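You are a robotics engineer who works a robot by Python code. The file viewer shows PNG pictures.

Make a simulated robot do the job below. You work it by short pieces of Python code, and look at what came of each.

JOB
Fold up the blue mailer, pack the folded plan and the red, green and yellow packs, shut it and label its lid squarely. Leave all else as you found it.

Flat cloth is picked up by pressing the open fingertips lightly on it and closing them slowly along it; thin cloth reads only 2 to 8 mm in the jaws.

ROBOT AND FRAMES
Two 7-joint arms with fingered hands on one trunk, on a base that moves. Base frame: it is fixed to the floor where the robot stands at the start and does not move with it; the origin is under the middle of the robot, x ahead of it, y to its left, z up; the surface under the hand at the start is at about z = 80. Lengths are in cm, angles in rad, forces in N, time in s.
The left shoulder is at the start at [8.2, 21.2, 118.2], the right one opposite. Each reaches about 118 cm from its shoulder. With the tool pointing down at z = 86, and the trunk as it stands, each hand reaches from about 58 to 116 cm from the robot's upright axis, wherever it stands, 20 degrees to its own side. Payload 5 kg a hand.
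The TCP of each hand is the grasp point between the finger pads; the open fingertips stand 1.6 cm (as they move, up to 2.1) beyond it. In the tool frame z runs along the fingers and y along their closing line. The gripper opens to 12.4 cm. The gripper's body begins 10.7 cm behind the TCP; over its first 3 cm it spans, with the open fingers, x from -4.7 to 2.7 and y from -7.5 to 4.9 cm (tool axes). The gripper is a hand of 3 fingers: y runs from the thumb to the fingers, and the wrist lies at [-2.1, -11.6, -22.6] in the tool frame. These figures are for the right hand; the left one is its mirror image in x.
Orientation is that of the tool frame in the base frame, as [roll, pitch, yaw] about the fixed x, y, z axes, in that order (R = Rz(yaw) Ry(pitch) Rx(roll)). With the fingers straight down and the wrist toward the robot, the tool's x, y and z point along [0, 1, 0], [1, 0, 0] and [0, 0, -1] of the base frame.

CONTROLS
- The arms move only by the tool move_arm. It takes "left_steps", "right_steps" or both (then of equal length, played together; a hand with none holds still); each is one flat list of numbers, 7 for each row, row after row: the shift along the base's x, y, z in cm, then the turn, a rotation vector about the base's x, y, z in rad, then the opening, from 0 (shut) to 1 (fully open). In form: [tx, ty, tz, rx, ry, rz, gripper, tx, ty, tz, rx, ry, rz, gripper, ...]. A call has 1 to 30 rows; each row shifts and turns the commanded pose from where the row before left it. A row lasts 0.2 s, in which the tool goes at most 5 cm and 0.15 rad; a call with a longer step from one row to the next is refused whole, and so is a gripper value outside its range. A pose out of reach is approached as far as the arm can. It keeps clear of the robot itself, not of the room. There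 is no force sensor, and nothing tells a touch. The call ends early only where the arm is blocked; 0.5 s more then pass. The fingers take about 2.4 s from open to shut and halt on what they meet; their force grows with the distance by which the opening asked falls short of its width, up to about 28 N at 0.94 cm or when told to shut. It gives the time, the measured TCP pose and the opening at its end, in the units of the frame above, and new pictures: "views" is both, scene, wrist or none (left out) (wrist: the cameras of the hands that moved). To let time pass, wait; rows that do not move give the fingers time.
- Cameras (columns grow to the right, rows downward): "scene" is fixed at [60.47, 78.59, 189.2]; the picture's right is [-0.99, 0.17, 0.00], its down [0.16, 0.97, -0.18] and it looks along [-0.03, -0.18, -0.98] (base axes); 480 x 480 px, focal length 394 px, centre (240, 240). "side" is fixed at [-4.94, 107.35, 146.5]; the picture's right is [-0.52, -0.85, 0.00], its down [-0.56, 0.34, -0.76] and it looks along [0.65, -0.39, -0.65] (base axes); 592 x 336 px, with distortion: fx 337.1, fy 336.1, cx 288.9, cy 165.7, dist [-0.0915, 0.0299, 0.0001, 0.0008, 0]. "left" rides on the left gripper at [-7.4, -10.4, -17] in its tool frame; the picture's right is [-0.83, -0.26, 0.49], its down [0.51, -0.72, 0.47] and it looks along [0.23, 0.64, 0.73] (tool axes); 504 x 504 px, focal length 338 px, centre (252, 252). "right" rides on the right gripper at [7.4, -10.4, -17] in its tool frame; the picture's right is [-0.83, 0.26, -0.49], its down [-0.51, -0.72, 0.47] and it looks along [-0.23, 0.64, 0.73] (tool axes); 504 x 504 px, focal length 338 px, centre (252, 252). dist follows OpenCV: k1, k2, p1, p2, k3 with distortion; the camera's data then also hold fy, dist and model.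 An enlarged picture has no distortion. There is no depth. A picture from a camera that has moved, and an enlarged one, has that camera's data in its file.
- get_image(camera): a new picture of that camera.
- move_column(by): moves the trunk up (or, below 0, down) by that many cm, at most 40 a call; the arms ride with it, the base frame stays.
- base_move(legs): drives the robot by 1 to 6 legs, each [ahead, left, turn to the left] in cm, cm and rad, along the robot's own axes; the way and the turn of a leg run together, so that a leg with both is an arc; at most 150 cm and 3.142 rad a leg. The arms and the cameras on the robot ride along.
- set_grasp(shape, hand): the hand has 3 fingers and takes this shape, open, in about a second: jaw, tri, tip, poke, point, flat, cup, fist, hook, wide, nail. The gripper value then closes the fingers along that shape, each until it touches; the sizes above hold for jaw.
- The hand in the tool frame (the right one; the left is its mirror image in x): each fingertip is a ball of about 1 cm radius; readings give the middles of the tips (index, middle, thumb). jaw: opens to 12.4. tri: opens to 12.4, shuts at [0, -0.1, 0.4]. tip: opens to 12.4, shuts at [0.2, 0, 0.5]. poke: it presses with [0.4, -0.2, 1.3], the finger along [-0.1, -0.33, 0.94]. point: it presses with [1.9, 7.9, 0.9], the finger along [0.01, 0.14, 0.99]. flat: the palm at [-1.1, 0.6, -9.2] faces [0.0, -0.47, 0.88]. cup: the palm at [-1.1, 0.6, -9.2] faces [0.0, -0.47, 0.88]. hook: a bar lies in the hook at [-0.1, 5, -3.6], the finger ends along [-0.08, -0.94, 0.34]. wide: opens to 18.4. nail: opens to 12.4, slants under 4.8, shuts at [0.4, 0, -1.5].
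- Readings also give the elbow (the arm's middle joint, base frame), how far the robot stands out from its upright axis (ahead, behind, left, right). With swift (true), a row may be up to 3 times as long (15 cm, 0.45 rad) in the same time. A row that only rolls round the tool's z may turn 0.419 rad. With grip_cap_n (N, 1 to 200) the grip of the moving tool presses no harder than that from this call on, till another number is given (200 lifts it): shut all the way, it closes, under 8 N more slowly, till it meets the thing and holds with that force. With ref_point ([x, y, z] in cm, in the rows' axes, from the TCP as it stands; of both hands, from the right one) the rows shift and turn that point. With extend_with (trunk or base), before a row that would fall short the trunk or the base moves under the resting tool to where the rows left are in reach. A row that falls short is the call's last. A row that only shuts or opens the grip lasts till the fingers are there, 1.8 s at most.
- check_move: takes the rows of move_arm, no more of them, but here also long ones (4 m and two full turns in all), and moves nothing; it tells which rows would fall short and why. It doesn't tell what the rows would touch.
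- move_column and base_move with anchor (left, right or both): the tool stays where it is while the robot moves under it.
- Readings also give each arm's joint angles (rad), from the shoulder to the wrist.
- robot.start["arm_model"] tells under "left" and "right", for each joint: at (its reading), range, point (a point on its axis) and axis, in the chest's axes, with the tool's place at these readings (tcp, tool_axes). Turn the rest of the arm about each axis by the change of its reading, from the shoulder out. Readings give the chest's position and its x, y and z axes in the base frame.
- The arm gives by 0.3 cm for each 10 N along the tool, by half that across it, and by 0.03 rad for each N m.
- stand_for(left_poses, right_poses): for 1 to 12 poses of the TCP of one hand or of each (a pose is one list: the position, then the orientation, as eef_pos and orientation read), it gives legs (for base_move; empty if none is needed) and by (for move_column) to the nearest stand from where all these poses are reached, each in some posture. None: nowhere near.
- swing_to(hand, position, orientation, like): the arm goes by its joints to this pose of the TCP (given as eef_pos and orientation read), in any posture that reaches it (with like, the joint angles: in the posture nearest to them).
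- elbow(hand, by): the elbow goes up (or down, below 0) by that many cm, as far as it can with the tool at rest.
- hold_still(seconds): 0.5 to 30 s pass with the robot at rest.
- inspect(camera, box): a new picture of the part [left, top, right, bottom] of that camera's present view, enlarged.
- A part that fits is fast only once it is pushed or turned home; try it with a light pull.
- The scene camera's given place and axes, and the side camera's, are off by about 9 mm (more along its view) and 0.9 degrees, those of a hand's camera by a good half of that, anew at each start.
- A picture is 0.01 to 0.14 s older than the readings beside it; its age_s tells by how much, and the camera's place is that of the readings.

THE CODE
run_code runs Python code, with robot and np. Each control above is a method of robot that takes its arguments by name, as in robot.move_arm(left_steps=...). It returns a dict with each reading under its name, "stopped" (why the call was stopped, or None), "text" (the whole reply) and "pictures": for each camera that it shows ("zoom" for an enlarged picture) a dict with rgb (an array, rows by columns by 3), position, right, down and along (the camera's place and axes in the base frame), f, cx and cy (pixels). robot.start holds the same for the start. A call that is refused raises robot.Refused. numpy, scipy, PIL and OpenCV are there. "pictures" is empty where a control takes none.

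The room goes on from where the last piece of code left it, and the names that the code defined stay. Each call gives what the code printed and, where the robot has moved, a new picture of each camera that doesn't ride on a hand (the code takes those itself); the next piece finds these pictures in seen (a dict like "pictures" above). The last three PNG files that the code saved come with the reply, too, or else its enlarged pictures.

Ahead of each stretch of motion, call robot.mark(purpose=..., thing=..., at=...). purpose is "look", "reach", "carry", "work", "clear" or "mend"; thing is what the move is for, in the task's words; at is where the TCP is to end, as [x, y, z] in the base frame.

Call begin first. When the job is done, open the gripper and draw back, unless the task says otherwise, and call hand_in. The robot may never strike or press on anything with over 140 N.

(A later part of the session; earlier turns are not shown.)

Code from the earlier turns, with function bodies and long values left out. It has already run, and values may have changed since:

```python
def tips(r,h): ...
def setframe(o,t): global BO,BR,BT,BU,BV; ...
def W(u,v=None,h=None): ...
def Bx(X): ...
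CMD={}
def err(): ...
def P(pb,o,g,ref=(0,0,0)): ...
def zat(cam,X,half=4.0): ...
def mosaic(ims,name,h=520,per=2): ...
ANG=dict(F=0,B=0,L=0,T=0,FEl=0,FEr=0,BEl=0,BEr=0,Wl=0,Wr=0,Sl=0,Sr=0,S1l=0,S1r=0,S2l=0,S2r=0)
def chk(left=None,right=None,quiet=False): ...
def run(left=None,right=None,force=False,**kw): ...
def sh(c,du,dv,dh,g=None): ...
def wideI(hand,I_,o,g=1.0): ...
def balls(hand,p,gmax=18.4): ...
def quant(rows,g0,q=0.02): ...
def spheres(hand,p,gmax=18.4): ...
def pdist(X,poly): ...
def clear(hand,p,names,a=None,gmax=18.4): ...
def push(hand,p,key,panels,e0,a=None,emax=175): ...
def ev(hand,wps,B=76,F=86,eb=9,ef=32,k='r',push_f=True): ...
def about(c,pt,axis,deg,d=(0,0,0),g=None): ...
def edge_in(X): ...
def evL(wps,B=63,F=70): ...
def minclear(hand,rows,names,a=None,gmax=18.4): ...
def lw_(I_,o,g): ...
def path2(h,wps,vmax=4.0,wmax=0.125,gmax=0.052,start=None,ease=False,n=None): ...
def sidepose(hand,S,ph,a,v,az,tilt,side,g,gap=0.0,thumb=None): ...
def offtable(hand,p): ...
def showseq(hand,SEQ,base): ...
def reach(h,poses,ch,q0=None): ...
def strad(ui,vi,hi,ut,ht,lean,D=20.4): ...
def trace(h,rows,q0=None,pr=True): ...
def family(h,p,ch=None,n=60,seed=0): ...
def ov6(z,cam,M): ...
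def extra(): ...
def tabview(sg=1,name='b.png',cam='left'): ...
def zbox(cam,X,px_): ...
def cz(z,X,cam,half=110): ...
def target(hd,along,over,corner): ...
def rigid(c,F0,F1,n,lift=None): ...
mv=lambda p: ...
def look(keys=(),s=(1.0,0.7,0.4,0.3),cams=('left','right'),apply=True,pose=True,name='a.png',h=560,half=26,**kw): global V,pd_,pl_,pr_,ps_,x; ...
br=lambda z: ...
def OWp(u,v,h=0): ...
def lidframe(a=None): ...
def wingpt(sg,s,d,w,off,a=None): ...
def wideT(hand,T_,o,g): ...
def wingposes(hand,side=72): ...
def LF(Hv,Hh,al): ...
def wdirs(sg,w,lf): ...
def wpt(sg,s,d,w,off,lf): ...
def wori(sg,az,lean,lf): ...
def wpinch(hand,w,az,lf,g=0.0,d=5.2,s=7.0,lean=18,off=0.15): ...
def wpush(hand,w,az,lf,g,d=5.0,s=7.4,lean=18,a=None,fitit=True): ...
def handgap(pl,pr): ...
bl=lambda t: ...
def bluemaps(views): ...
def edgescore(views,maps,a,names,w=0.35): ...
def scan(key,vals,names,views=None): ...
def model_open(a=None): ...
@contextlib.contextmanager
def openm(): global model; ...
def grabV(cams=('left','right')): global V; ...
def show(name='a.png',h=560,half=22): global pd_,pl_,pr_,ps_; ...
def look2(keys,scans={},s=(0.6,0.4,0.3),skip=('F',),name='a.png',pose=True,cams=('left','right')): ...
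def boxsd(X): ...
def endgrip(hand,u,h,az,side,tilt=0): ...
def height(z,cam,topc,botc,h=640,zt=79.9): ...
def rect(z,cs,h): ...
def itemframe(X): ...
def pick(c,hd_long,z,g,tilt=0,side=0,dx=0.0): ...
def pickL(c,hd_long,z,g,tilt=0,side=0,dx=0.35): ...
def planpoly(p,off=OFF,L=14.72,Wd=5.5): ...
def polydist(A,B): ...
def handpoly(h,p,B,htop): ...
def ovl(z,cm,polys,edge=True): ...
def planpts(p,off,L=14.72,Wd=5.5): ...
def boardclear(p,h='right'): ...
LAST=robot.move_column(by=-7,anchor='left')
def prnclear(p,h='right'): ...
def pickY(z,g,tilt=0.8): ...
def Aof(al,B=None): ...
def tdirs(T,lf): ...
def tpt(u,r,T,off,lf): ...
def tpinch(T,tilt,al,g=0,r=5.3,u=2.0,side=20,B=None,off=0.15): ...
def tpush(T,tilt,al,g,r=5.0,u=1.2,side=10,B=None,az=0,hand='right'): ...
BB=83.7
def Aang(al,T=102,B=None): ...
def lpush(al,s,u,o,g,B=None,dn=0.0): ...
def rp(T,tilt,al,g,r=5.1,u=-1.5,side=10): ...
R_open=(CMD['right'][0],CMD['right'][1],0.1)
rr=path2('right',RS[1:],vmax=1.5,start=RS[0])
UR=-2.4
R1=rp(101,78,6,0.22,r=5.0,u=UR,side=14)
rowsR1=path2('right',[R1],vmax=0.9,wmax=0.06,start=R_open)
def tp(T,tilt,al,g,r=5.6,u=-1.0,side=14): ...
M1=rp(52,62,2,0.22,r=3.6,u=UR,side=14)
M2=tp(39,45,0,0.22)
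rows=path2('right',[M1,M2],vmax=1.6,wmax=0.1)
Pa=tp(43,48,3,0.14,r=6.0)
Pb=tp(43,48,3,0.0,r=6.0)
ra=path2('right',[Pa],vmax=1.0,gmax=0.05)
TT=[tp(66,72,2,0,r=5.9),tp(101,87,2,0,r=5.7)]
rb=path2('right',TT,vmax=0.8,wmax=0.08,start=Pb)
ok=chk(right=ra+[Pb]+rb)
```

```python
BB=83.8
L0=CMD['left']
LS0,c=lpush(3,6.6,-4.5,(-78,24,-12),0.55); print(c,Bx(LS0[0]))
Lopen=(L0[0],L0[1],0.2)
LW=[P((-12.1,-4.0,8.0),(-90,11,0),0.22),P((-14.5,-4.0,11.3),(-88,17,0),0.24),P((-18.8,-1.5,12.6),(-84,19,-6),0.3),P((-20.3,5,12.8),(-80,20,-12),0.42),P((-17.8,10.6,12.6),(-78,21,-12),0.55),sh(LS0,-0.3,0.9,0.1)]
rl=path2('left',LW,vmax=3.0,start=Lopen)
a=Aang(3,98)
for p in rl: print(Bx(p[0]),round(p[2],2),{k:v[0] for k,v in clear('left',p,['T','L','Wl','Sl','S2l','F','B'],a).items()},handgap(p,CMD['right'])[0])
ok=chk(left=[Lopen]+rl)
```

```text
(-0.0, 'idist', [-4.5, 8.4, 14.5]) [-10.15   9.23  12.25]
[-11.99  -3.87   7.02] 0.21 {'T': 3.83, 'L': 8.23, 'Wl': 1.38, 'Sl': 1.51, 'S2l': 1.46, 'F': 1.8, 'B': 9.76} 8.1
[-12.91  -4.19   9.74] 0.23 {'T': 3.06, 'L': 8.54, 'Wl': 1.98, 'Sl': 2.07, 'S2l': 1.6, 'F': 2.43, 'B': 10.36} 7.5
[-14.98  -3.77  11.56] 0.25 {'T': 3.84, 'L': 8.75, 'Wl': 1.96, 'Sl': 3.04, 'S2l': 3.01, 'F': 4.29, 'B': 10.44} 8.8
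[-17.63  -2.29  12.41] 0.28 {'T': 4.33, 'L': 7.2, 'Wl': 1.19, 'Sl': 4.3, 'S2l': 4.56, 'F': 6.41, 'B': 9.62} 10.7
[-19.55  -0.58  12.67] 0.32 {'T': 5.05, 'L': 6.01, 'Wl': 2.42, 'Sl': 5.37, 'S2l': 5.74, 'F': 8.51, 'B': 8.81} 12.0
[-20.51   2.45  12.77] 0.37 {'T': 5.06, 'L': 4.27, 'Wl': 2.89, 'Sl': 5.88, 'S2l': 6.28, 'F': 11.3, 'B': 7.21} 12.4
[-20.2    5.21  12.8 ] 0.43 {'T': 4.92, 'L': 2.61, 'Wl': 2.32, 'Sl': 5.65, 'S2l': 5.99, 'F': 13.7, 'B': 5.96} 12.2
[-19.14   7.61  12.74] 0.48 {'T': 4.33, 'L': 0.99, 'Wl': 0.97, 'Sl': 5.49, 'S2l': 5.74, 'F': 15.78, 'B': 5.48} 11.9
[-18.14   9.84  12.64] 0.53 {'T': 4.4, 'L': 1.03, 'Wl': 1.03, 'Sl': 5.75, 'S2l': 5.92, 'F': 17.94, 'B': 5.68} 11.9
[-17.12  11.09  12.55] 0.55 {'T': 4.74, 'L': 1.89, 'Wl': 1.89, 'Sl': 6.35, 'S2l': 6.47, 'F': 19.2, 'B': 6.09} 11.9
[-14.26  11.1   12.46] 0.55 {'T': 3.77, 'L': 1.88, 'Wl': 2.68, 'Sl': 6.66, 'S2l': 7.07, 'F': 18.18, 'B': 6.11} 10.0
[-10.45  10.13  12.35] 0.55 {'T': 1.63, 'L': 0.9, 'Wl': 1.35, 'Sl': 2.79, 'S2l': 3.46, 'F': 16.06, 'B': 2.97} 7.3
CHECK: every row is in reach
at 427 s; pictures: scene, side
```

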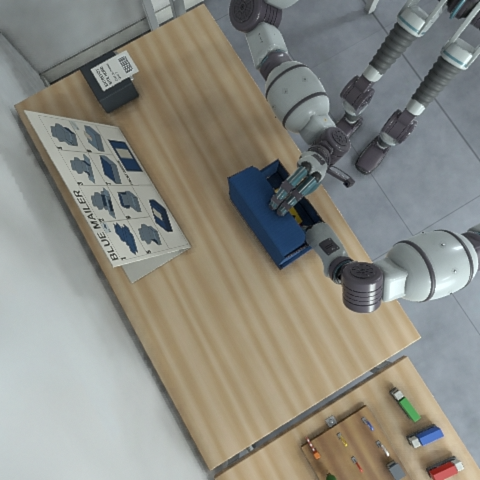

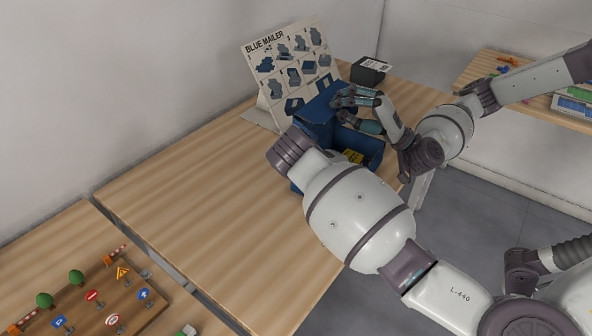

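```python
LW=[P((-12.1,-4.0,8.0),(-90,11,0),0.22),P((-14.5,-4.2,11.3),(-88,17,0),0.24),P((-19.3,-1.8,12.6),(-84,19,-6),0.3),P((-21.0,5.2,12.8),(-80,20,-12),0.42),P((-18.2,11.0,12.6),(-78,21,-12),0.55),sh(LS0,-0.3,0.9,0.1)]
rl=path2('left',LW,vmax=3.0,start=Lopen)
print(minclear('left',rl,['T','L','Wl'],a))
robot.mark(purpose='reach',thing="the back of the mailer's lid",at=[float(x) for x in LW[-1][0]])
run(left=[Lopen]+quant(rl,0.2))
print(err(),LAST['stopped'])
look2(['L','B'],scans={'L':(-5,25,[]),'T':(70,120,['T']),'Wl':(70,110,['Wl']),'Wr':(70,110,['Wr'])} if False else {'T':(70,120,['T']),'Wl':(70,110,['Wl']),'Wr':(70,110,['Wr'])})
print(ANG,BO,np.degrees(BT)); print([Bx(t) for t in tips(LAST,'right')],[Bx(t) for t in tips(LAST,'left')])
```

```text
{'T': (1.63, 'palm', 12), 'L': (0.9, 'idist', 12), 'Wl': (1.27, 'imid', 8)}
l meas-cmd B [-0.38 -0.11 -0.07] rot [-0.47  0.54  0.37]
r meas-cmd B [-0.25 -0.07  0.35] rot [ 0.25 -0.15 -0.12]
None None
T 99.0 [ 98. 100.] 158 72
Wl 90.0 [90. 90.] 74 53
Wr 93.0 [92. 94.] 62 38
fit n 400 med 0.109 d [ 0.01 -0.02 -0.16] {'L': (7.5, 0.6), 'B': (84.6, 0.4)} sd [0.01 0.02 0.08]
{'F': 90.70165934918714, 'B': 84.63732125841042, 'L': 7.509092959952668, 'T': 99.0, 'FEl': 87.62696713613595, 'FEr': 90, 'BEl': 86.54376959903921, 'BEr': 90, 'Wl': 90.0, 'Wr': 93.0, 'Sl': 90, 'Sr': 90, 'S1l': 89, 'S1r': 89, 'S2l': 92, 'S2r': 92} [48.33 58.11 79.9 ] 23.86463142413286
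[array([-2.14,  2.83, 23.35]), array([-0.  ,  3.42, 23.37]), array([-1.47,  2.85, 21.6 ])] [array([-5.22, 10.29, 14.31]), array([-5.6 , 12.63, 13.88]), array([-16.15,   8.66,   9.52])]
at 432 s; pictures: scene, side, a.png
```

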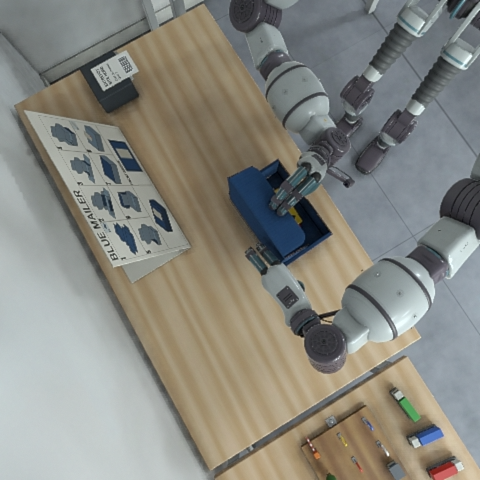

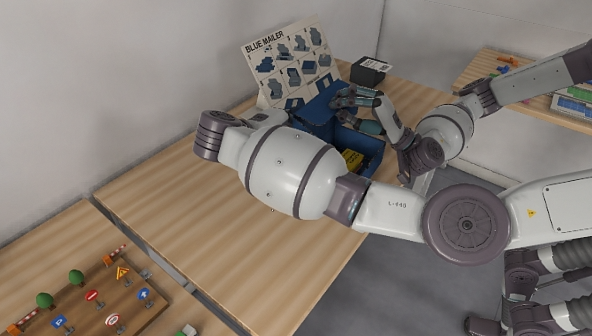

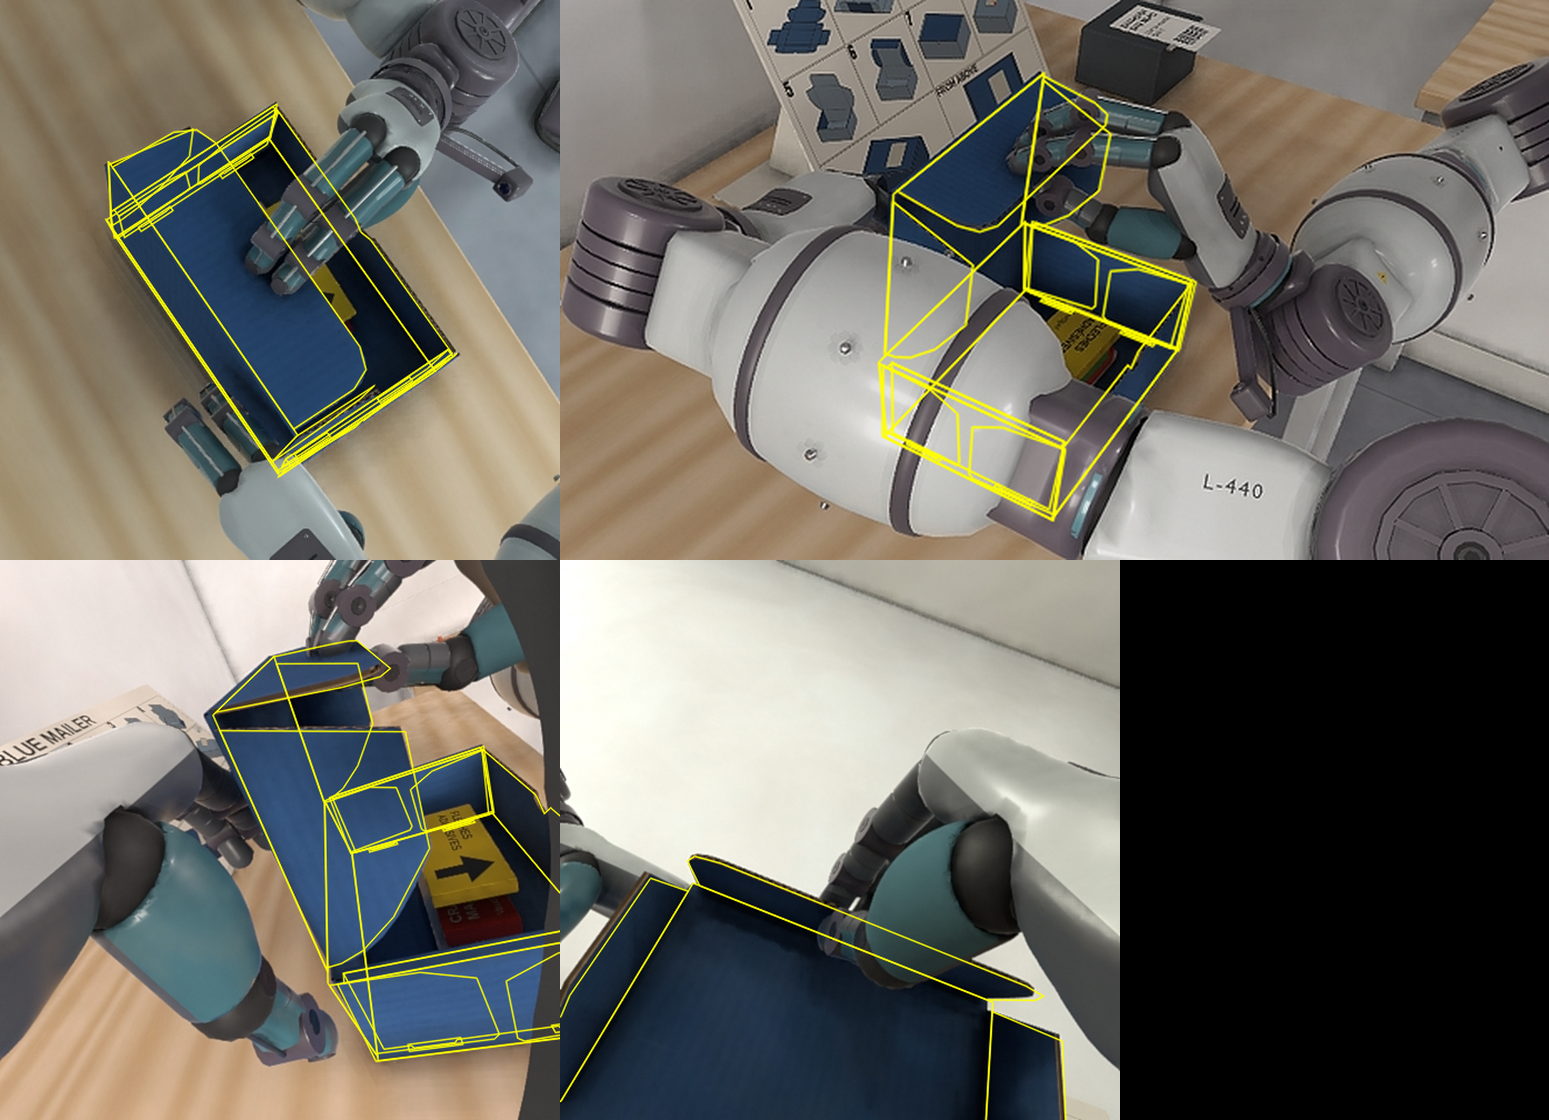

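```python
BB=83.8
def rt(X,a):
    H,d,n=lidframe(a); C=H+15.48*d; T=np.radians(a['T']); t=np.cos(T)*d+np.sin(T)*n; no=np.sin(T)*d-np.cos(T)*n
    return float((X-C)@t), float((X-C)@no), no
def rp2(T,tilt,al,g,rm,side=12,dn=0.3,um=0.0):
    a=Aang(al,T); r=rm+0.5; u=um-2.2
    for k in range(4):
        p=tpush(T,tilt,al,g,r=r,u=u,side=side,B=BB)[0]
        b=balls('right',p)[1]; r+=rm-rt(b,a)[0]; u+=um-b[0]
    no=rt(b,a)[2]
    return sh(p,*(-no*dn))
a=Aang(2.5,99)
print([rt(Bx(t),a)[:2] for t in tips(LAST,'right')])
R_open=(CMD['right'][0],CMD['right'][1],0.1)
S=[(5,100,85,0.13,4.55,14,0.3),(14,100,83,0.14,4.35,13,0.3),(25,100,80,0.14,4.1,12,0.3),(45,100,74,0.14,3.7,10,0.27),(58,100,70,0.13,3.45,9,0.23),(67,100,67,0.13,3.3,8,0.2)]
RS=[rp2(T,t_,al_,g_,rm,sd,dn,0.25) for al_,T,t_,g_,rm,sd,dn in S]
for s_,p in zip(S,RS):
    a=Aang(s_[0],s_[1]); print(s_[0],Bx(p[0]),clear('right',p,['T','F'],a),offtable('right',p),boxsd(balls('right',p)[2]) )
rr=path2('right',RS,vmax=1.2,start=R_open)
print(chk(right=[R_open]+rr))
trace('right',rr)
```

```text
[(5.121682218323602, 1.0279068612646514), (4.53726852419928, 0.9371753900913766), (5.447866295862167, -0.6825915650524891)]
Traceback (most recent call last):
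  File "code257", line 18, in <module>
    a=Aang(s_[0],s_[1]); print(s_[0],Bx(p[0]),clear('right',p,['T','F'],a),offtable('right',p),boxsd(balls('right',p)[2]) )
                                                                                               ~~~~~^^^^^^^^^^^^^^^^^^^^^
  File "code193", line 4, in boxsd
numpy.exceptions.AxisError: axis 1 is out of bounds for array of dimension 1
at 432 s; pictures: none, as the robot has not moved
```

```python
for s_,p in zip(S,RS):
    a=Aang(s_[0],s_[1]); print(s_[0],Bx(p[0]),clear('right',p,['T','F'],a),offtable('right',p))
rr=path2('right',RS,vmax=1.2,start=R_open)
print(chk(right=[R_open]+rr))
trace('right',rr)
print(Bx(CMD['right'][0]))
```

```text
5 [-1.2   1.8  20.82] {'T': (-0.32, 'mdist', [0.2, 3.0, 22.1]), 'F': (6.45, 'flange', [5.1, -7.8, 7.9])} (5.9, 'flange')
14 [-1.22 -0.36 19.74] {'T': (-0.3, 'mdist', [0.2, 1.0, 21.1]), 'F': (7.67, 'tbase', [1.1, -7.8, 7.9])} (6.82, 'flange')
25 [-1.23 -2.77 18.14] {'T': (-0.3, 'mdist', [0.2, -1.2, 19.6]), 'F': (7.0, 'tprox', [-1.1, -7.8, 7.9])} (8.35, 'flange')
45 [-1.26 -6.34 14.3 ] {'T': (-0.27, 'mdist', [0.2, -4.3, 15.8]), 'F': (3.03, 'tdist', [-1.2, -7.8, 7.9])} (10.69, 'flange')
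58 [-1.27 -7.9  11.4 ] {'T': (-0.23, 'mdist', [0.2, -5.7, 12.9]), 'F': (0.21, 'tdist', [-1.3, -7.8, 7.9])} (8.09, 'tdist')
67 [-1.28 -8.61  9.16] {'T': (-0.2, 'mdist', [0.2, -6.3, 10.7]), 'F': (0.18, 'tdist', [-1.3, -7.8, 6.9])} (5.87, 'tdist')
CHECK: every row is in reach
True
[ 1.14  0.48 -1.24  1.87 -1.36 -1.26  1.71] 0.001 [ 50. -27.  11.]
[ 1.13  0.47 -1.24  1.89 -1.35 -1.27  1.69] 0.0 [ 50. -27.  10.]
[ 1.11  0.47 -1.25  1.91 -1.35 -1.29  1.66] 0.001 [ 50. -28.  10.]
[ 1.09  0.46 -1.25  1.92 -1.34 -1.3   1.64] 0.001 [ 50. -28.   9.]
[ 1.08  0.46 -1.25  1.94 -1.33 -1.32  1.62] 0.0 [ 50. -29.   8.]
[ 1.06  0.45 -1.26  1.95 -1.32 -1.33  1.6 ] 0.0 [ 50. -29.   8.]
[ 1.04  0.44 -1.26  1.96 -1.32 -1.35  1.58] 0.0 [ 49. -30.   7.]
[ 1.03  0.44 -1.26  1.97 -1.31 -1.36  1.56] 0.0 [ 49. -31.   7.]
[ 1.01  0.43 -1.27  1.98 -1.3  -1.38  1.55] 0.0 [ 49. -31.   6.]
[ 1.    0.42 -1.27  1.98 -1.3  -1.39  1.54] 0.0 [ 49. -32.   6.]
[ 0.98  0.42 -1.27  1.98 -1.29 -1.4   1.53] 0.0 [ 49. -32.   6.]
[ 0.97  0.41 -1.27  1.98 -1.28 -1.41  1.53] 0.0 [ 49. -33.   5.]
[ 0.95  0.41 -1.28  1.98 -1.27 -1.42  1.52] 0.0 [ 49. -34.   5.]
[ 0.94  0.4  -1.28  1.98 -1.26 -1.43  1.52] 0.001 [ 48. -34.   4.]
[ 0.93  0.39 -1.28  1.97 -1.25 -1.44  1.51] 0.001 [ 48. -35.   4.]
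[-1.11  2.62 22.23]
at 432 s; pictures: scene, side
```

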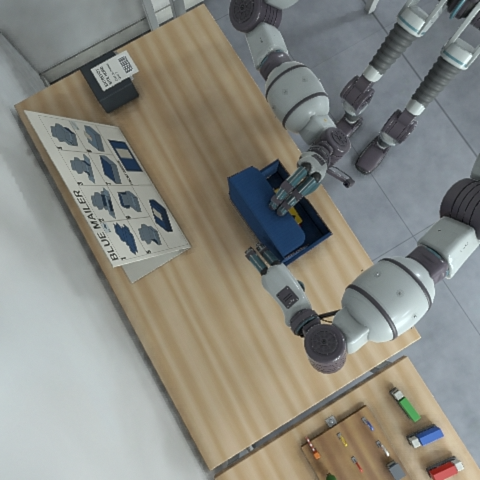

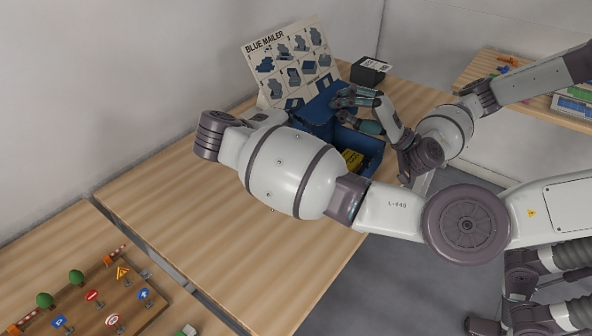

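```python
S=[(5,100,85,0.13,4.55,14,0.3),(14,100,83,0.17,4.37,13,0.3),(26,100,80,0.21,4.15,12,0.3)]
RS=[rp2(T,t_,al_,g_,rm,sd,dn,0.25) for al_,T,t_,g_,rm,sd,dn in S]
LSq=[lpush(5,6.6,-4.3,(-78,24,-12),0.55,dn=-0.5)[0],lpush(14,6.45,-4.3,(-78,24,-9),0.55,dn=-0.3)[0],lpush(26,6.25,-4.3,(-77,25,-6),0.55,dn=-0.2)[0]]
def both(Ls,Rs,ns,l0=None,r0=None):
    l0=l0 or CMD['left']; r0=r0 or CMD['right']; ol=[];orr=[]
    for pl,pr,n in zip(Ls,Rs,ns):
        ol+=path2('left',[pl],start=l0,n=n); orr+=path2('right',[pr],start=r0,n=n); l0=pl;r0=pr
    return ol,orr
rl,rr=both(LSq,RS,[2,3,4],r0=R_open)
print(len(rl),len(rr)); 
for pl,pr in zip(rl,rr): print(Bx(pl[0]),Bx(pr[0]),round(pr[2],3),handgap(pl,pr)[0])
rr=quant(rr,0.1)
robot.mark(purpose='work',thing="shut the mailer's lid with its tuck held in",at=[float(x) for x in RS[-1][0]])
run(right=[R_open])
run(left=rl,right=rr)
print(err(),LAST['stopped'])
ANG['L']=32
look2(['L','B'],scans={'L':(15,50,['Wl','Wr']),'T':(70,120,['T']),'Wl':(70,110,['Wl']),'Wr':(70,110,['Wr'])})
print(ANG,BO,np.degrees(BT)); print([rt(Bx(t),ANG)[:2] for t in tips(LAST,'right')],[Bx(t) for t in tips(LAST,'left')])
```

```text
9 9
[-10.22   9.8   12.34] [-1.16  2.21 21.53] 0.115 6.8
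[-9.95  9.49 12.32] [-1.2   1.8  20.82] 0.13 6.6
[-9.95  9.08 12.3 ] [-1.21  1.06 20.37] 0.143 6.9
[-9.96  8.67 12.27] [-1.21  0.32 19.92] 0.157 7.1
[-9.96  8.26 12.25] [-1.22 -0.42 19.48] 0.17 7.4
[-9.96  7.89 12.14] [-1.22 -1.1  18.93] 0.18 7.7
[-9.95  7.52 12.02] [-1.23 -1.78 18.38] 0.19 7.9
[-9.94  7.15 11.91] [-1.23 -2.45 17.83] 0.2 8.0
[-9.94  6.79 11.79] [-1.23 -3.13 17.29] 0.21 8.2
l meas-cmd B [-0.21  0.01  0.09] rot [-0.36  0.33  0.65]
r meas-cmd B [-0.28  0.07  0.15] rot [ 0.46 -0.09 -0.05]
None None
L 24.5 [22. 26.] 154 106
T 112.0 [112. 112.] 144 52
Wl 88.0 [86. 90.] 90 58
Wr 90.0 [88. 92.] 58 37
fit n 367 med 0.096 d [-0.12  0.01 -0.22] {'L': (17.5, 0.6), 'B': (88.7, 0.3)} sd [0.01 0.02 0.11]
{'F': 90.70165934918714, 'B': 88.7267100290305, 'L': 17.462710504820034, 'T': 112.0, 'FEl': 87.62696713613595, 'FEr': 90, 'BEl': 86.54376959903921, 'BEr': 90, 'Wl': 88.0, 'Wr': 90.0, 'Sl': 90, 'Sr': 90, 'S1l': 89, 'S1r': 89, 'S2l': 92, 'S2r': 92} [48.29 58.23 79.9 ] 23.640171129527783
[(6.412457548641952, 1.6406196525631604), (6.078169345073163, 1.369111209459329), (10.632877255190298, -2.187868555343756)] [array([-4.34,  7.18, 14.08]), array([-4.75,  9.63, 13.78]), array([-15.32,   5.4 ,   8.93])]
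at 436 s; pictures: scene, side, a.png
```

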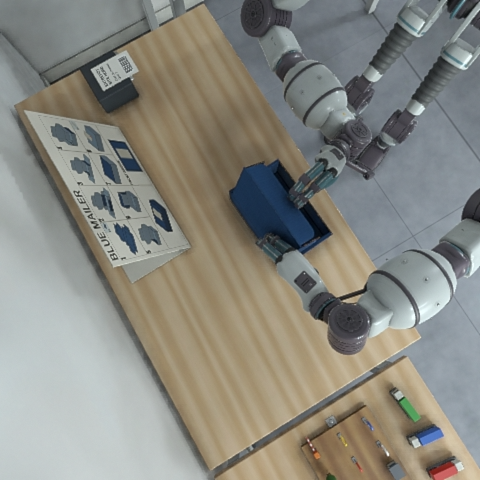

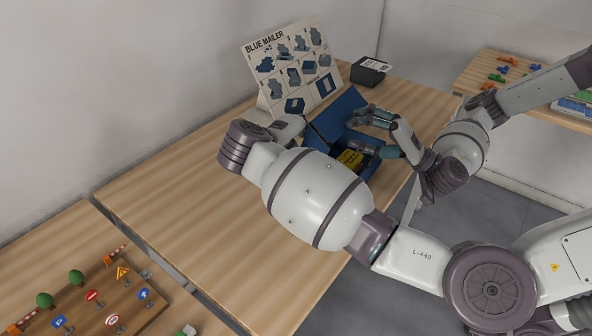

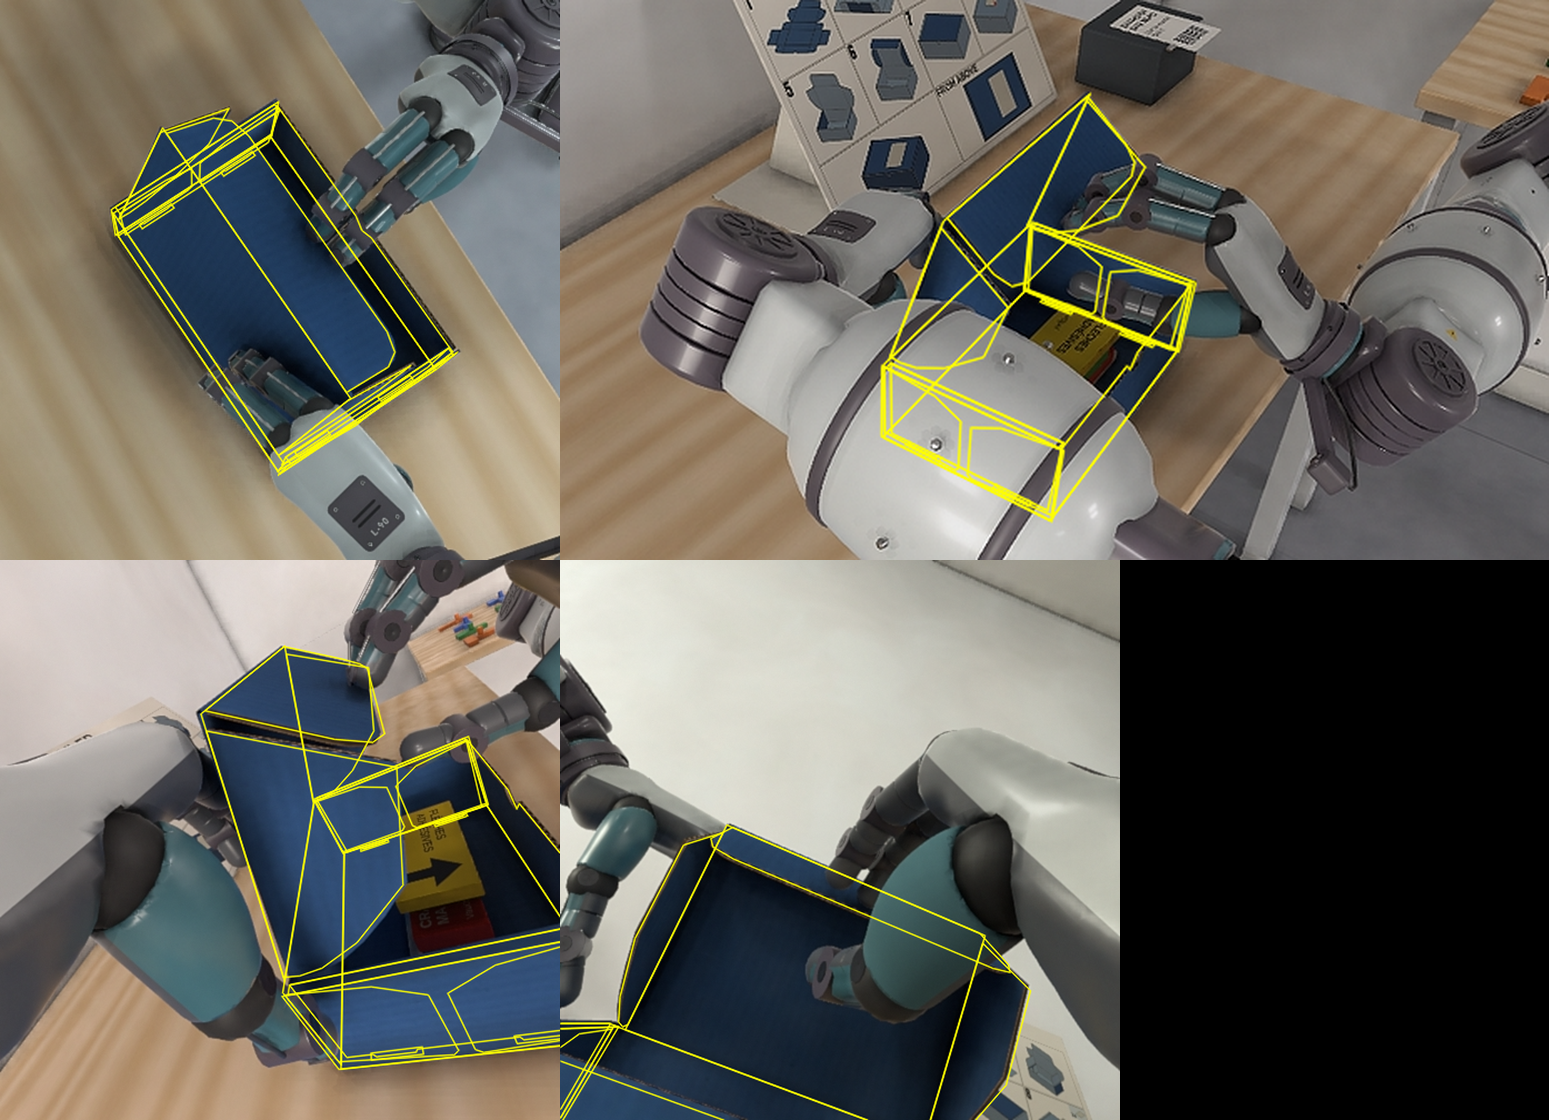

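```python
ims=[]
for cam,X,h in [('left',(-11.4,6,8.3),60),('right',(-11.4,5.5,8.3),60),('right',(11.4,5.5,8.3),60),('side',(11.4,5.5,8.3),30),('scene',(11.4,4,9),30),('left',(11.4,5.5,8.3),50)]:
    try:
        z=zat(cam,W(np.array(X)),h); ims.append(br(z))
    except Exception as e: print(cam,e)
mosaic(ims,'b.png',560,3)
```

```text
at 436 s; pictures: none, as the robot has not moved
```

View b.png

```text
The path b.png is not an absolute path, it should start with `/`. Maybe you meant /b.png?
```

```python
ims=[]
for cam,X,h in [('left',(-11.4,6,8.3),3),('right',(-11.4,5.5,8.3),3.5),('right',(11.4,5.5,8.3),3.5),('side',(11.4,5.5,8.3),4),('scene',(11.4,4,9),5),('left',(11.4,5.5,8.3),4)]:
    try:
        z=zat(cam,W(np.array(X)),h); ims.append(br(z))
    except Exception as e: print(cam,e)
mosaic(ims,'c.png',500,3)
```

```text
at 436 s; pictures: c.png
```

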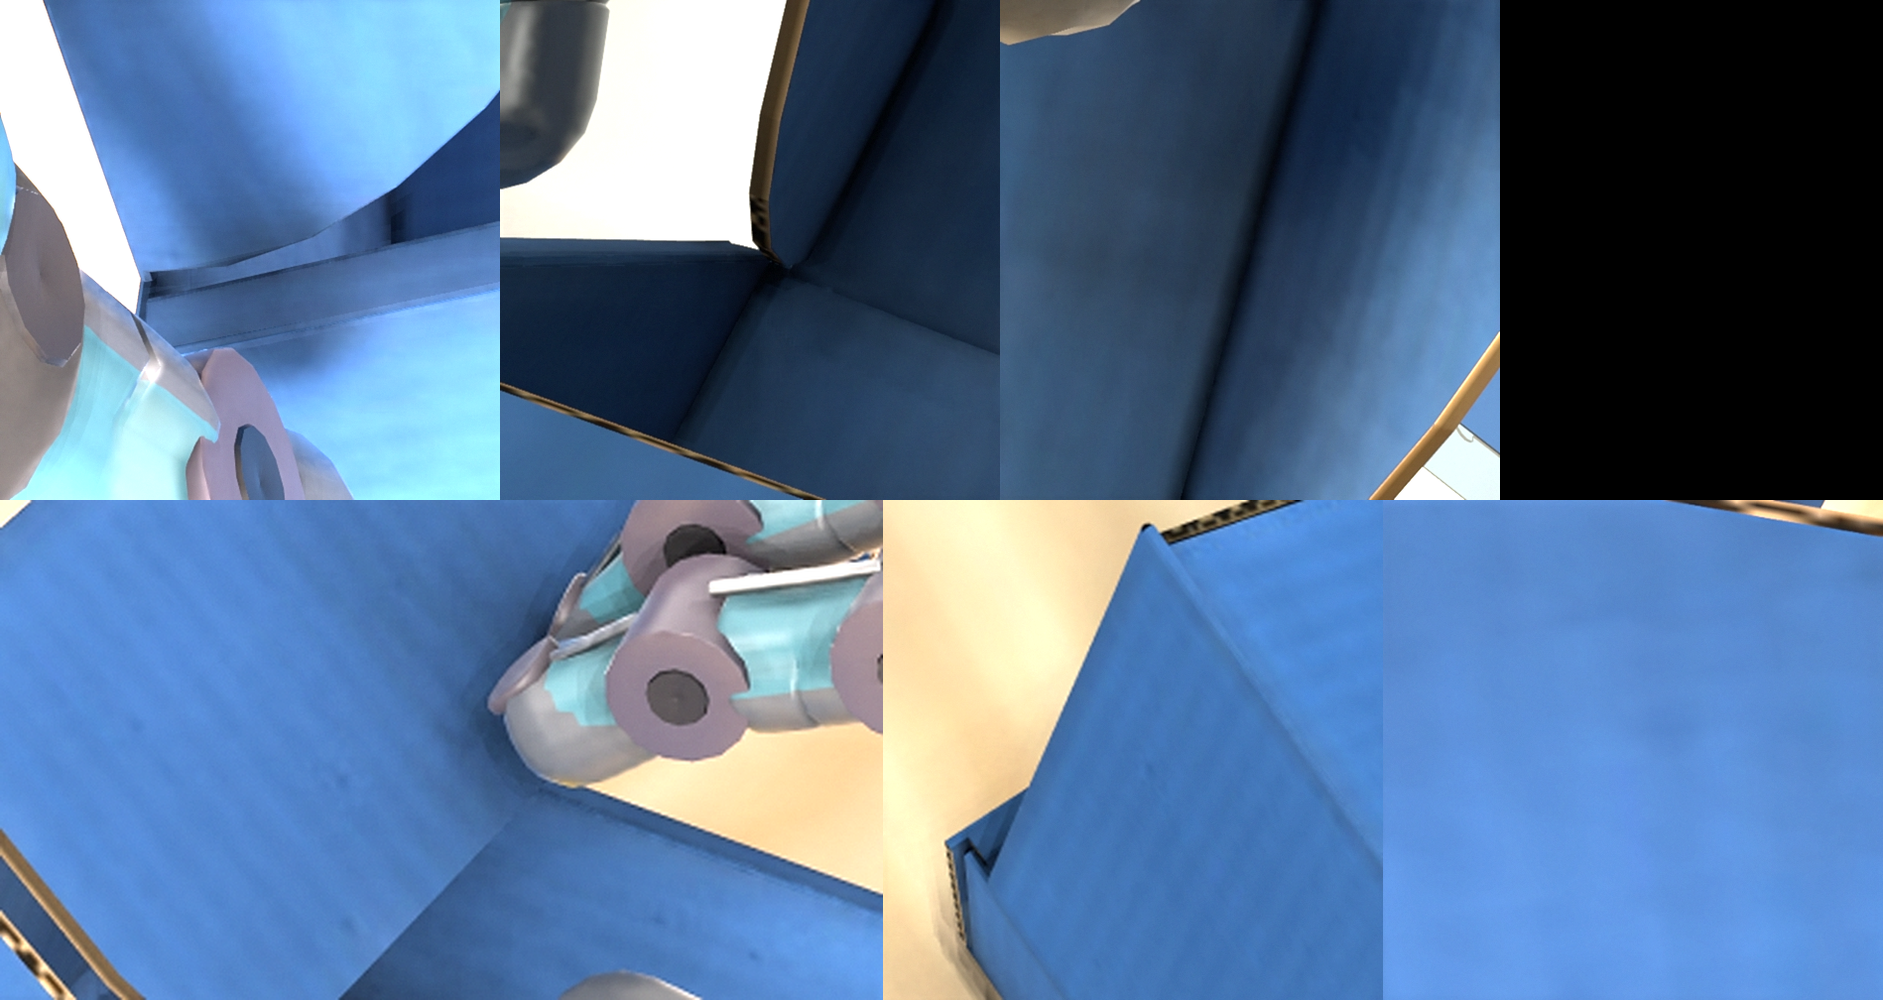

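```python
for k in range(2):
    look2(['L','B'],scans={'L':(10,30,['Wl','Wr']),'T':(90,125,['T'])})
    print({k:round(ANG[k],1) for k in ['B','L','T','Wl','Wr']},BO,np.degrees(BT))
H,d,n=lidframe(ANG)
print(H,[rt(Bx(t),ANG)[:2] for t in tips(LAST,'right')],[((Bx(t)-H)@d,-(Bx(t)-H)@n) for t in tips(LAST,'left')])
print(balls('left',CMD['left']),balls('right',CMD['right']),[Bx(t) for t in tips(LAST,'right')])
```

```text
L 15.5 [12. 20.] 178 149
T 112.0 [112. 112.] 146 72
fit n 356 med 0.097 d [0.   0.   0.01] {'L': (17.0, 0.6), 'B': (89.1, 0.3)} sd [0.01 0.02 0.11]
{'B': 89.1, 'L': 17.0, 'T': 112.0, 'Wl': 88.0, 'Wr': 90.0} [48.3  58.22 79.9 ] 23.650582660885146
L 14.5 [12. 18.] 186 151
T 112.0 [112. 112.] 132 76
fit n 360 med 0.101 d [-0.01  0.   -0.02] {'L': (17.0, 0.6), 'B': (89.1, 0.4)} sd [0.01 0.02 0.11]
{'B': 89.1, 'L': 17.0, 'T': 112.0, 'Wl': 88.0, 'Wr': 90.0} [48.3  58.23 79.9 ] 23.634479597030666
[0.   8.   7.94] [(6.408566765551151, 1.608800347981815), (6.0735231039305075, 1.3378448005941703), (10.620892452273534, -2.2285686240073384)] [(6.132058411242302, 0.9097995259121815), (5.164814701403894, 3.179919056198935), (1.6711280677964666, -2.23169048513528)]
[[ -4.21   7.15  14.09]
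 [ -4.63   9.56  13.88]
 [-15.09   5.46   8.88]] [[-2.01 -2.45 20.02]
 [ 0.38 -1.93 19.96]
 [-1.18 -3.27 14.35]] [array([-2.39, -2.32, 20.13]), array([ 0.01, -1.89, 20.12]), array([-1.46, -3.27, 14.51])]
at 436 s; pictures: a.png
```

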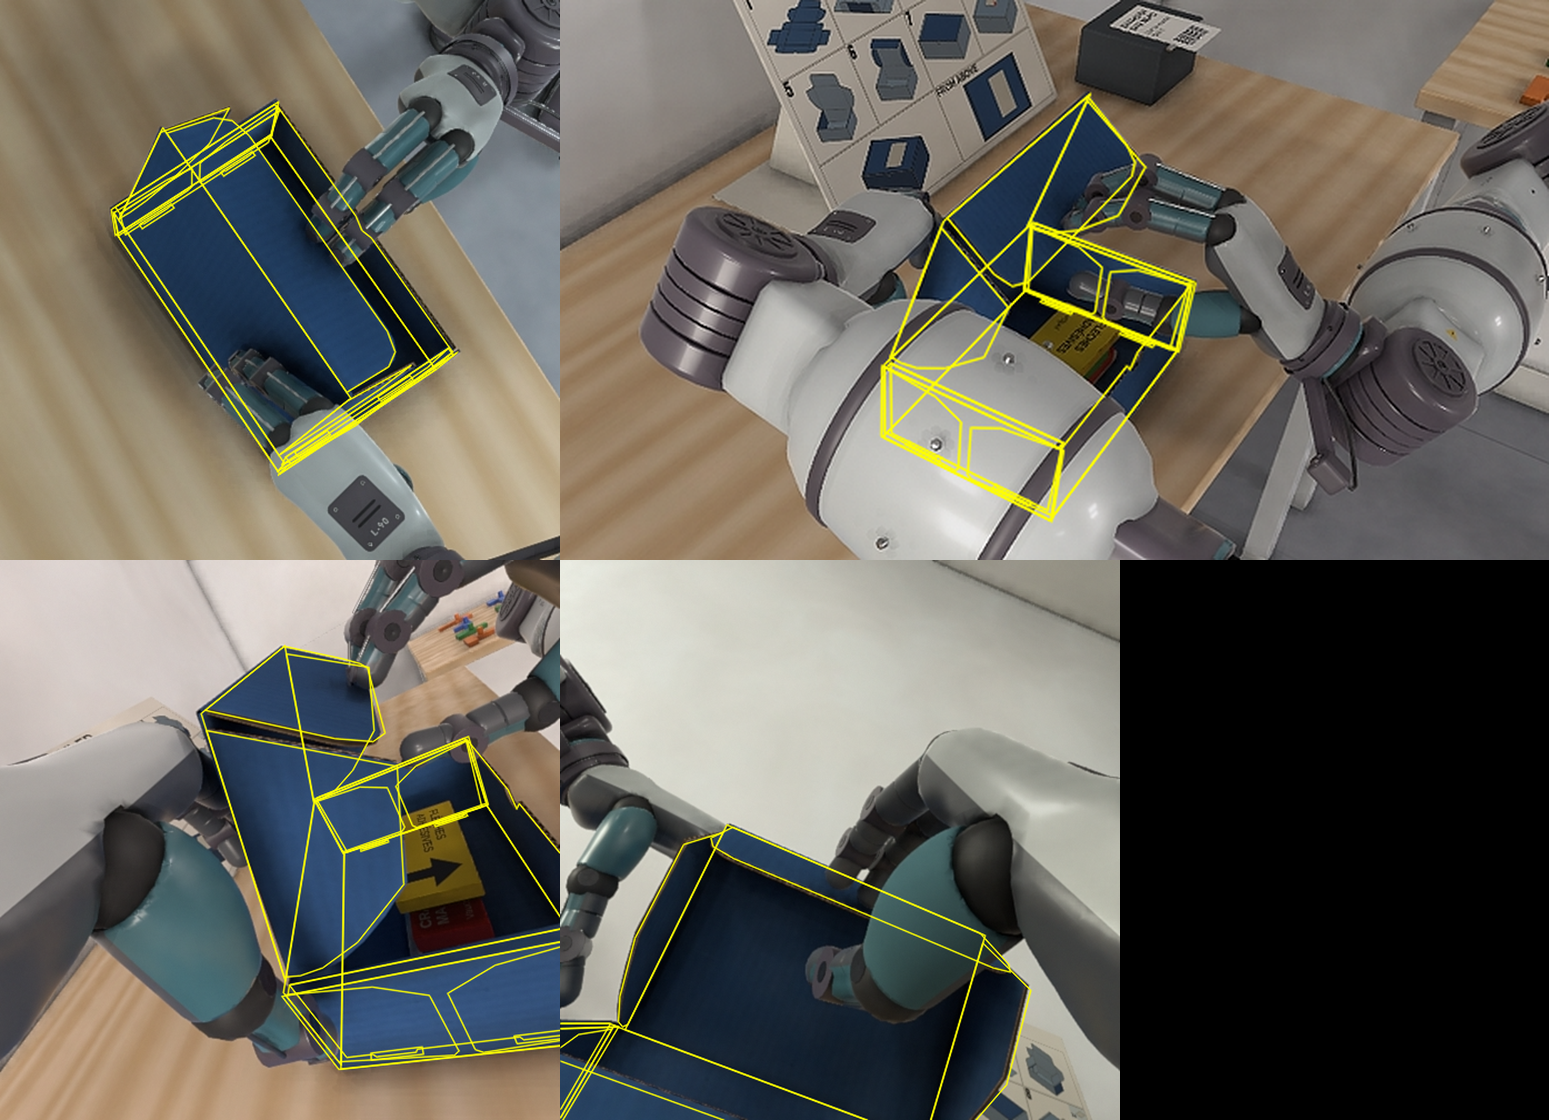

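```python
BB=89.0
S=[(27,108,77,0.25,5.5,11,-0.05),(40,106,73,0.28,5.3,10,-0.05)]
RS=[rp2(T,t_,al_,g_,rm,sd,dn,0.3) for al_,T,t_,g_,rm,sd,dn in S]
LSq=[lpush(27,5.95,-4.2,(-77,25,-4),0.55,dn=0.22)[0],lpush(40,5.75,-4.2,(-76,25,-2),0.55,dn=0.22)[0]]
rl,rr=both(LSq,RS,[4,4])
print(Bx(CMD['left'][0]),Bx(CMD['right'][0]))
for pl,pr in zip(rl,rr): print(Bx(pl[0]),Bx(pr[0]),round(pr[2],3),handgap(pl,pr)[0],clear('right',pr,['F'])['F'][:2])
rr=quant(rr,CMD['right'][2])
robot.mark(purpose='work',thing="shut the mailer's lid with its tuck held in",at=[float(x) for x in RS[-1][0]])
run(left=rl,right=rr)
print(err(),LAST['stopped'])
ANG['L']=41;ANG['T']=106
for k in range(2): look2(['L','B'],scans={'L':(25,55,['Wl','Wr']),'T':(85,125,['T'])})
print({k:round(ANG[k],1) for k in ['B','L','T','Wl','Wr']},BO,np.degrees(BT))
H,d,n=lidframe(ANG)
print(H,[rt(Bx(t),ANG)[:2] for t in tips(LAST,'right')],[((Bx(t)-H)@d,-(Bx(t)-H)@n) for t in tips(LAST,'left')])
```

```text
[-9.84  6.74 11.79] [-1.1  -3.15 17.29]
[-9.84  6.48 11.69] [-1.12 -3.65 16.87] 0.213 8.3 (5.24, 'tprox')
[-9.84  6.23 11.59] [-1.15 -4.15 16.46] 0.225 8.4 (4.7, 'tprox')
[-9.84  5.97 11.48] [-1.17 -4.66 16.04] 0.237 8.5 (4.12, 'tdist')
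[-9.85  5.72 11.38] [-1.2  -5.16 15.63] 0.25 8.6 (3.57, 'tdist')
[-9.85  5.41 11.21] [-1.2  -5.76 14.93] 0.258 8.8 (2.75, 'tdist')
[-9.85  5.11 11.03] [-1.2  -6.36 14.23] 0.265 9.0 (1.86, 'tdist')
[-9.85  4.8  10.86] [-1.2  -6.96 13.54] 0.273 9.2 (1.01, 'tdist')
[-9.85  4.5  10.68] [-1.21 -7.56 12.84] 0.28 9.3 (0.29, 'tdist')
l meas-cmd B [-0.28  0.12  0.28] rot [-0.06 -0.08  0.86]
r meas-cmd B [-0.17 -0.1   0.01] rot [0.24 0.05 0.03]
None None
L 37.0 [36. 39.] 152 106
T 109.0 [105. 113.] 146 67
fit n 461 med 0.079 d [ 0.04 -0.03  0.16] {'L': (34.2, 0.3), 'B': (90.8, 0.2)} sd [0.01 0.01 0.07]
L 33.0 [31. 34.] 150 106
T 111.0 [111. 111.] 160 71
fit n 449 med 0.073 d [ 0.   -0.    0.03] {'L': (34.1, 0.3), 'B': (91.0, 0.2)} sd [0.01 0.01 0.07]
{'B': 91.0, 'L': 34.1, 'T': 111.0, 'Wl': 88.0, 'Wr': 90.0} [48.28 58.18 79.9 ] 23.82478094838855
[0.   7.74 7.94] [(6.54795221164874, 1.77692910551997), (6.5164250172381415, 1.387757418535479), (13.406389179848492, -0.319201938897612)] [(5.65983178387134, 0.9488488476007794), (4.190682848068158, 2.8598059801731868), (2.5722873280248892, -3.6090080020952726)]
at 438 s; pictures: scene, side, a.png
```

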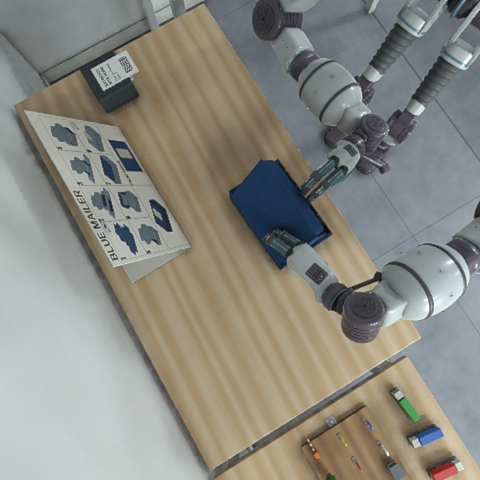

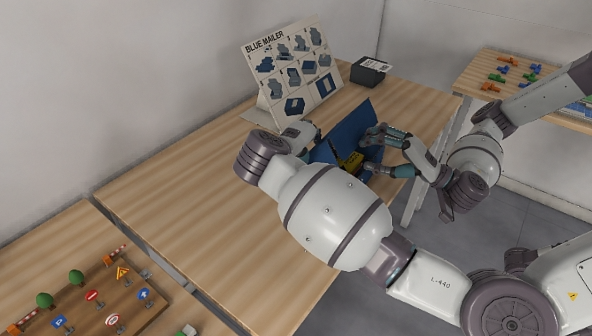

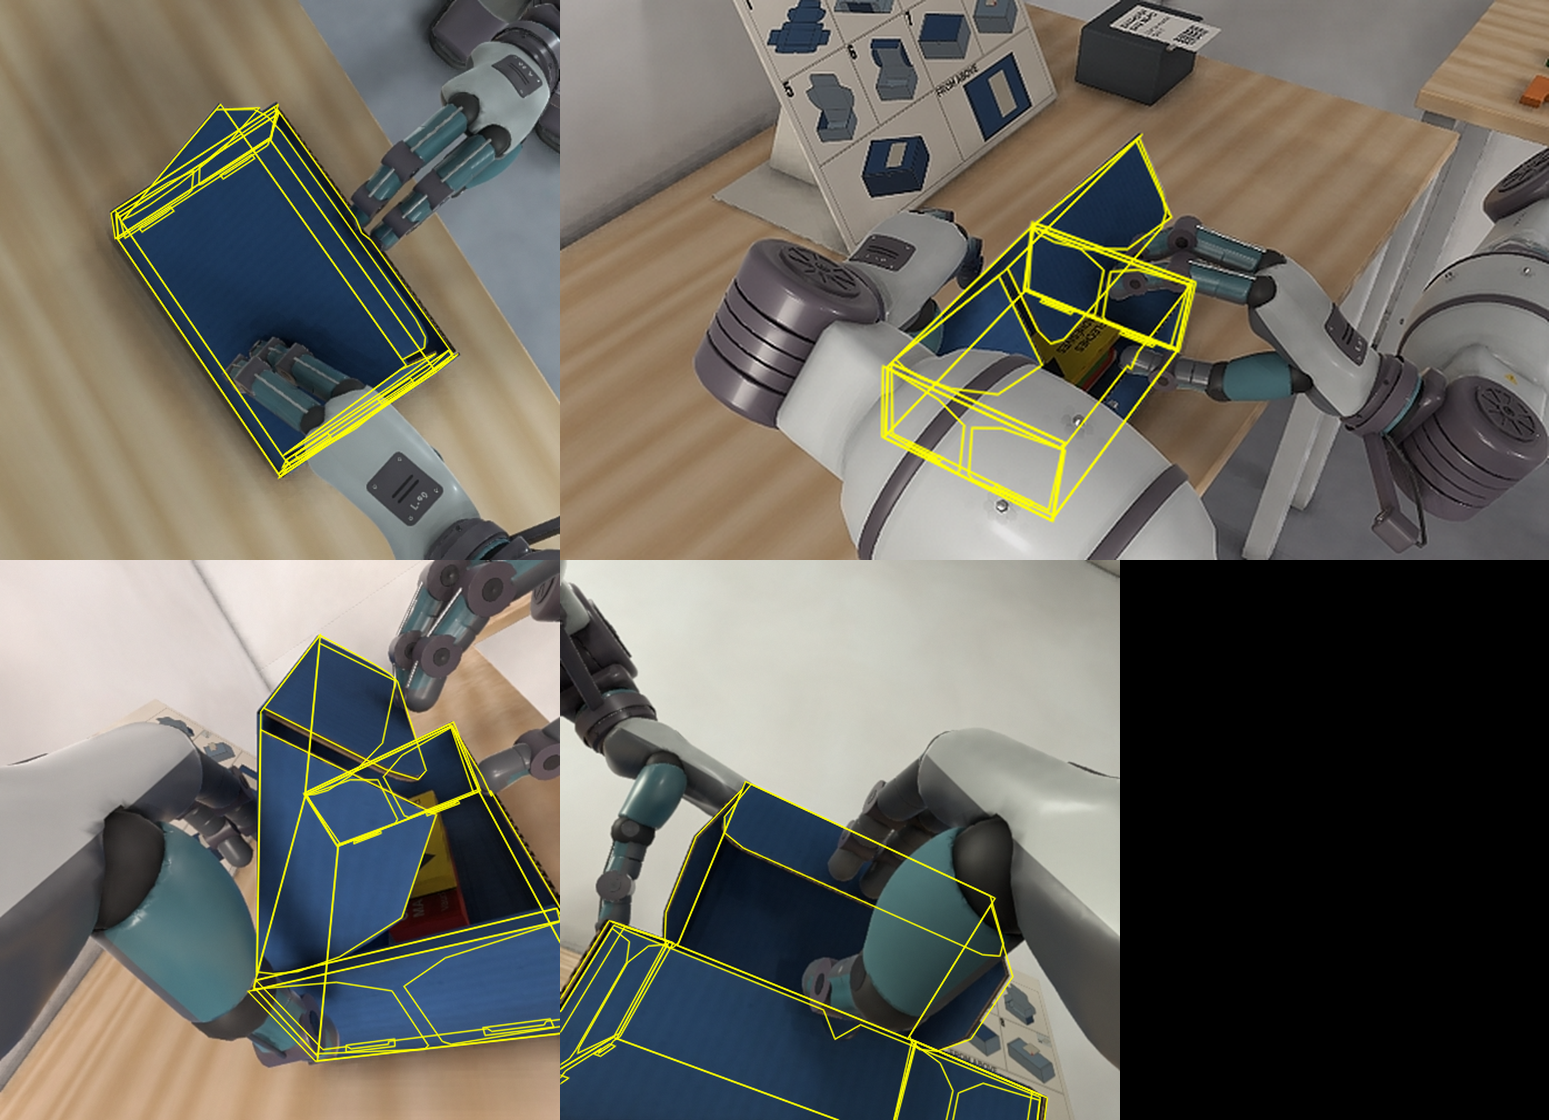

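```python
ims=[]
for cam,X,h in [('left',(-11.4,4,8.3),3.5),('right',(-11.4,3.5,8.3),3.5),('right',(11.4,3.5,8.3),3.5),('scene',(11.4,3,9),4.5)]:
    try:
        z=zat(cam,W(np.array(X)),h); ims.append(br(z))
    except Exception as e: print(cam,e)
mosaic(ims,'c.png',600,2)
print(clear('right',CMD['right'],['F','T']),[Bx(t) for t in tips(LAST,'right')])
```

```text
{'F': (0.36, 'tdist', [-1.3, -7.8, 7.9]), 'T': (0.19, 'mdist', [0.2, -4.8, 15.2])} [array([-2.37, -6.3 , 16.14]), array([-0.  , -5.96, 15.95]), array([-1.44, -8.38,  9.28])]
at 438 s; pictures: c.png
```

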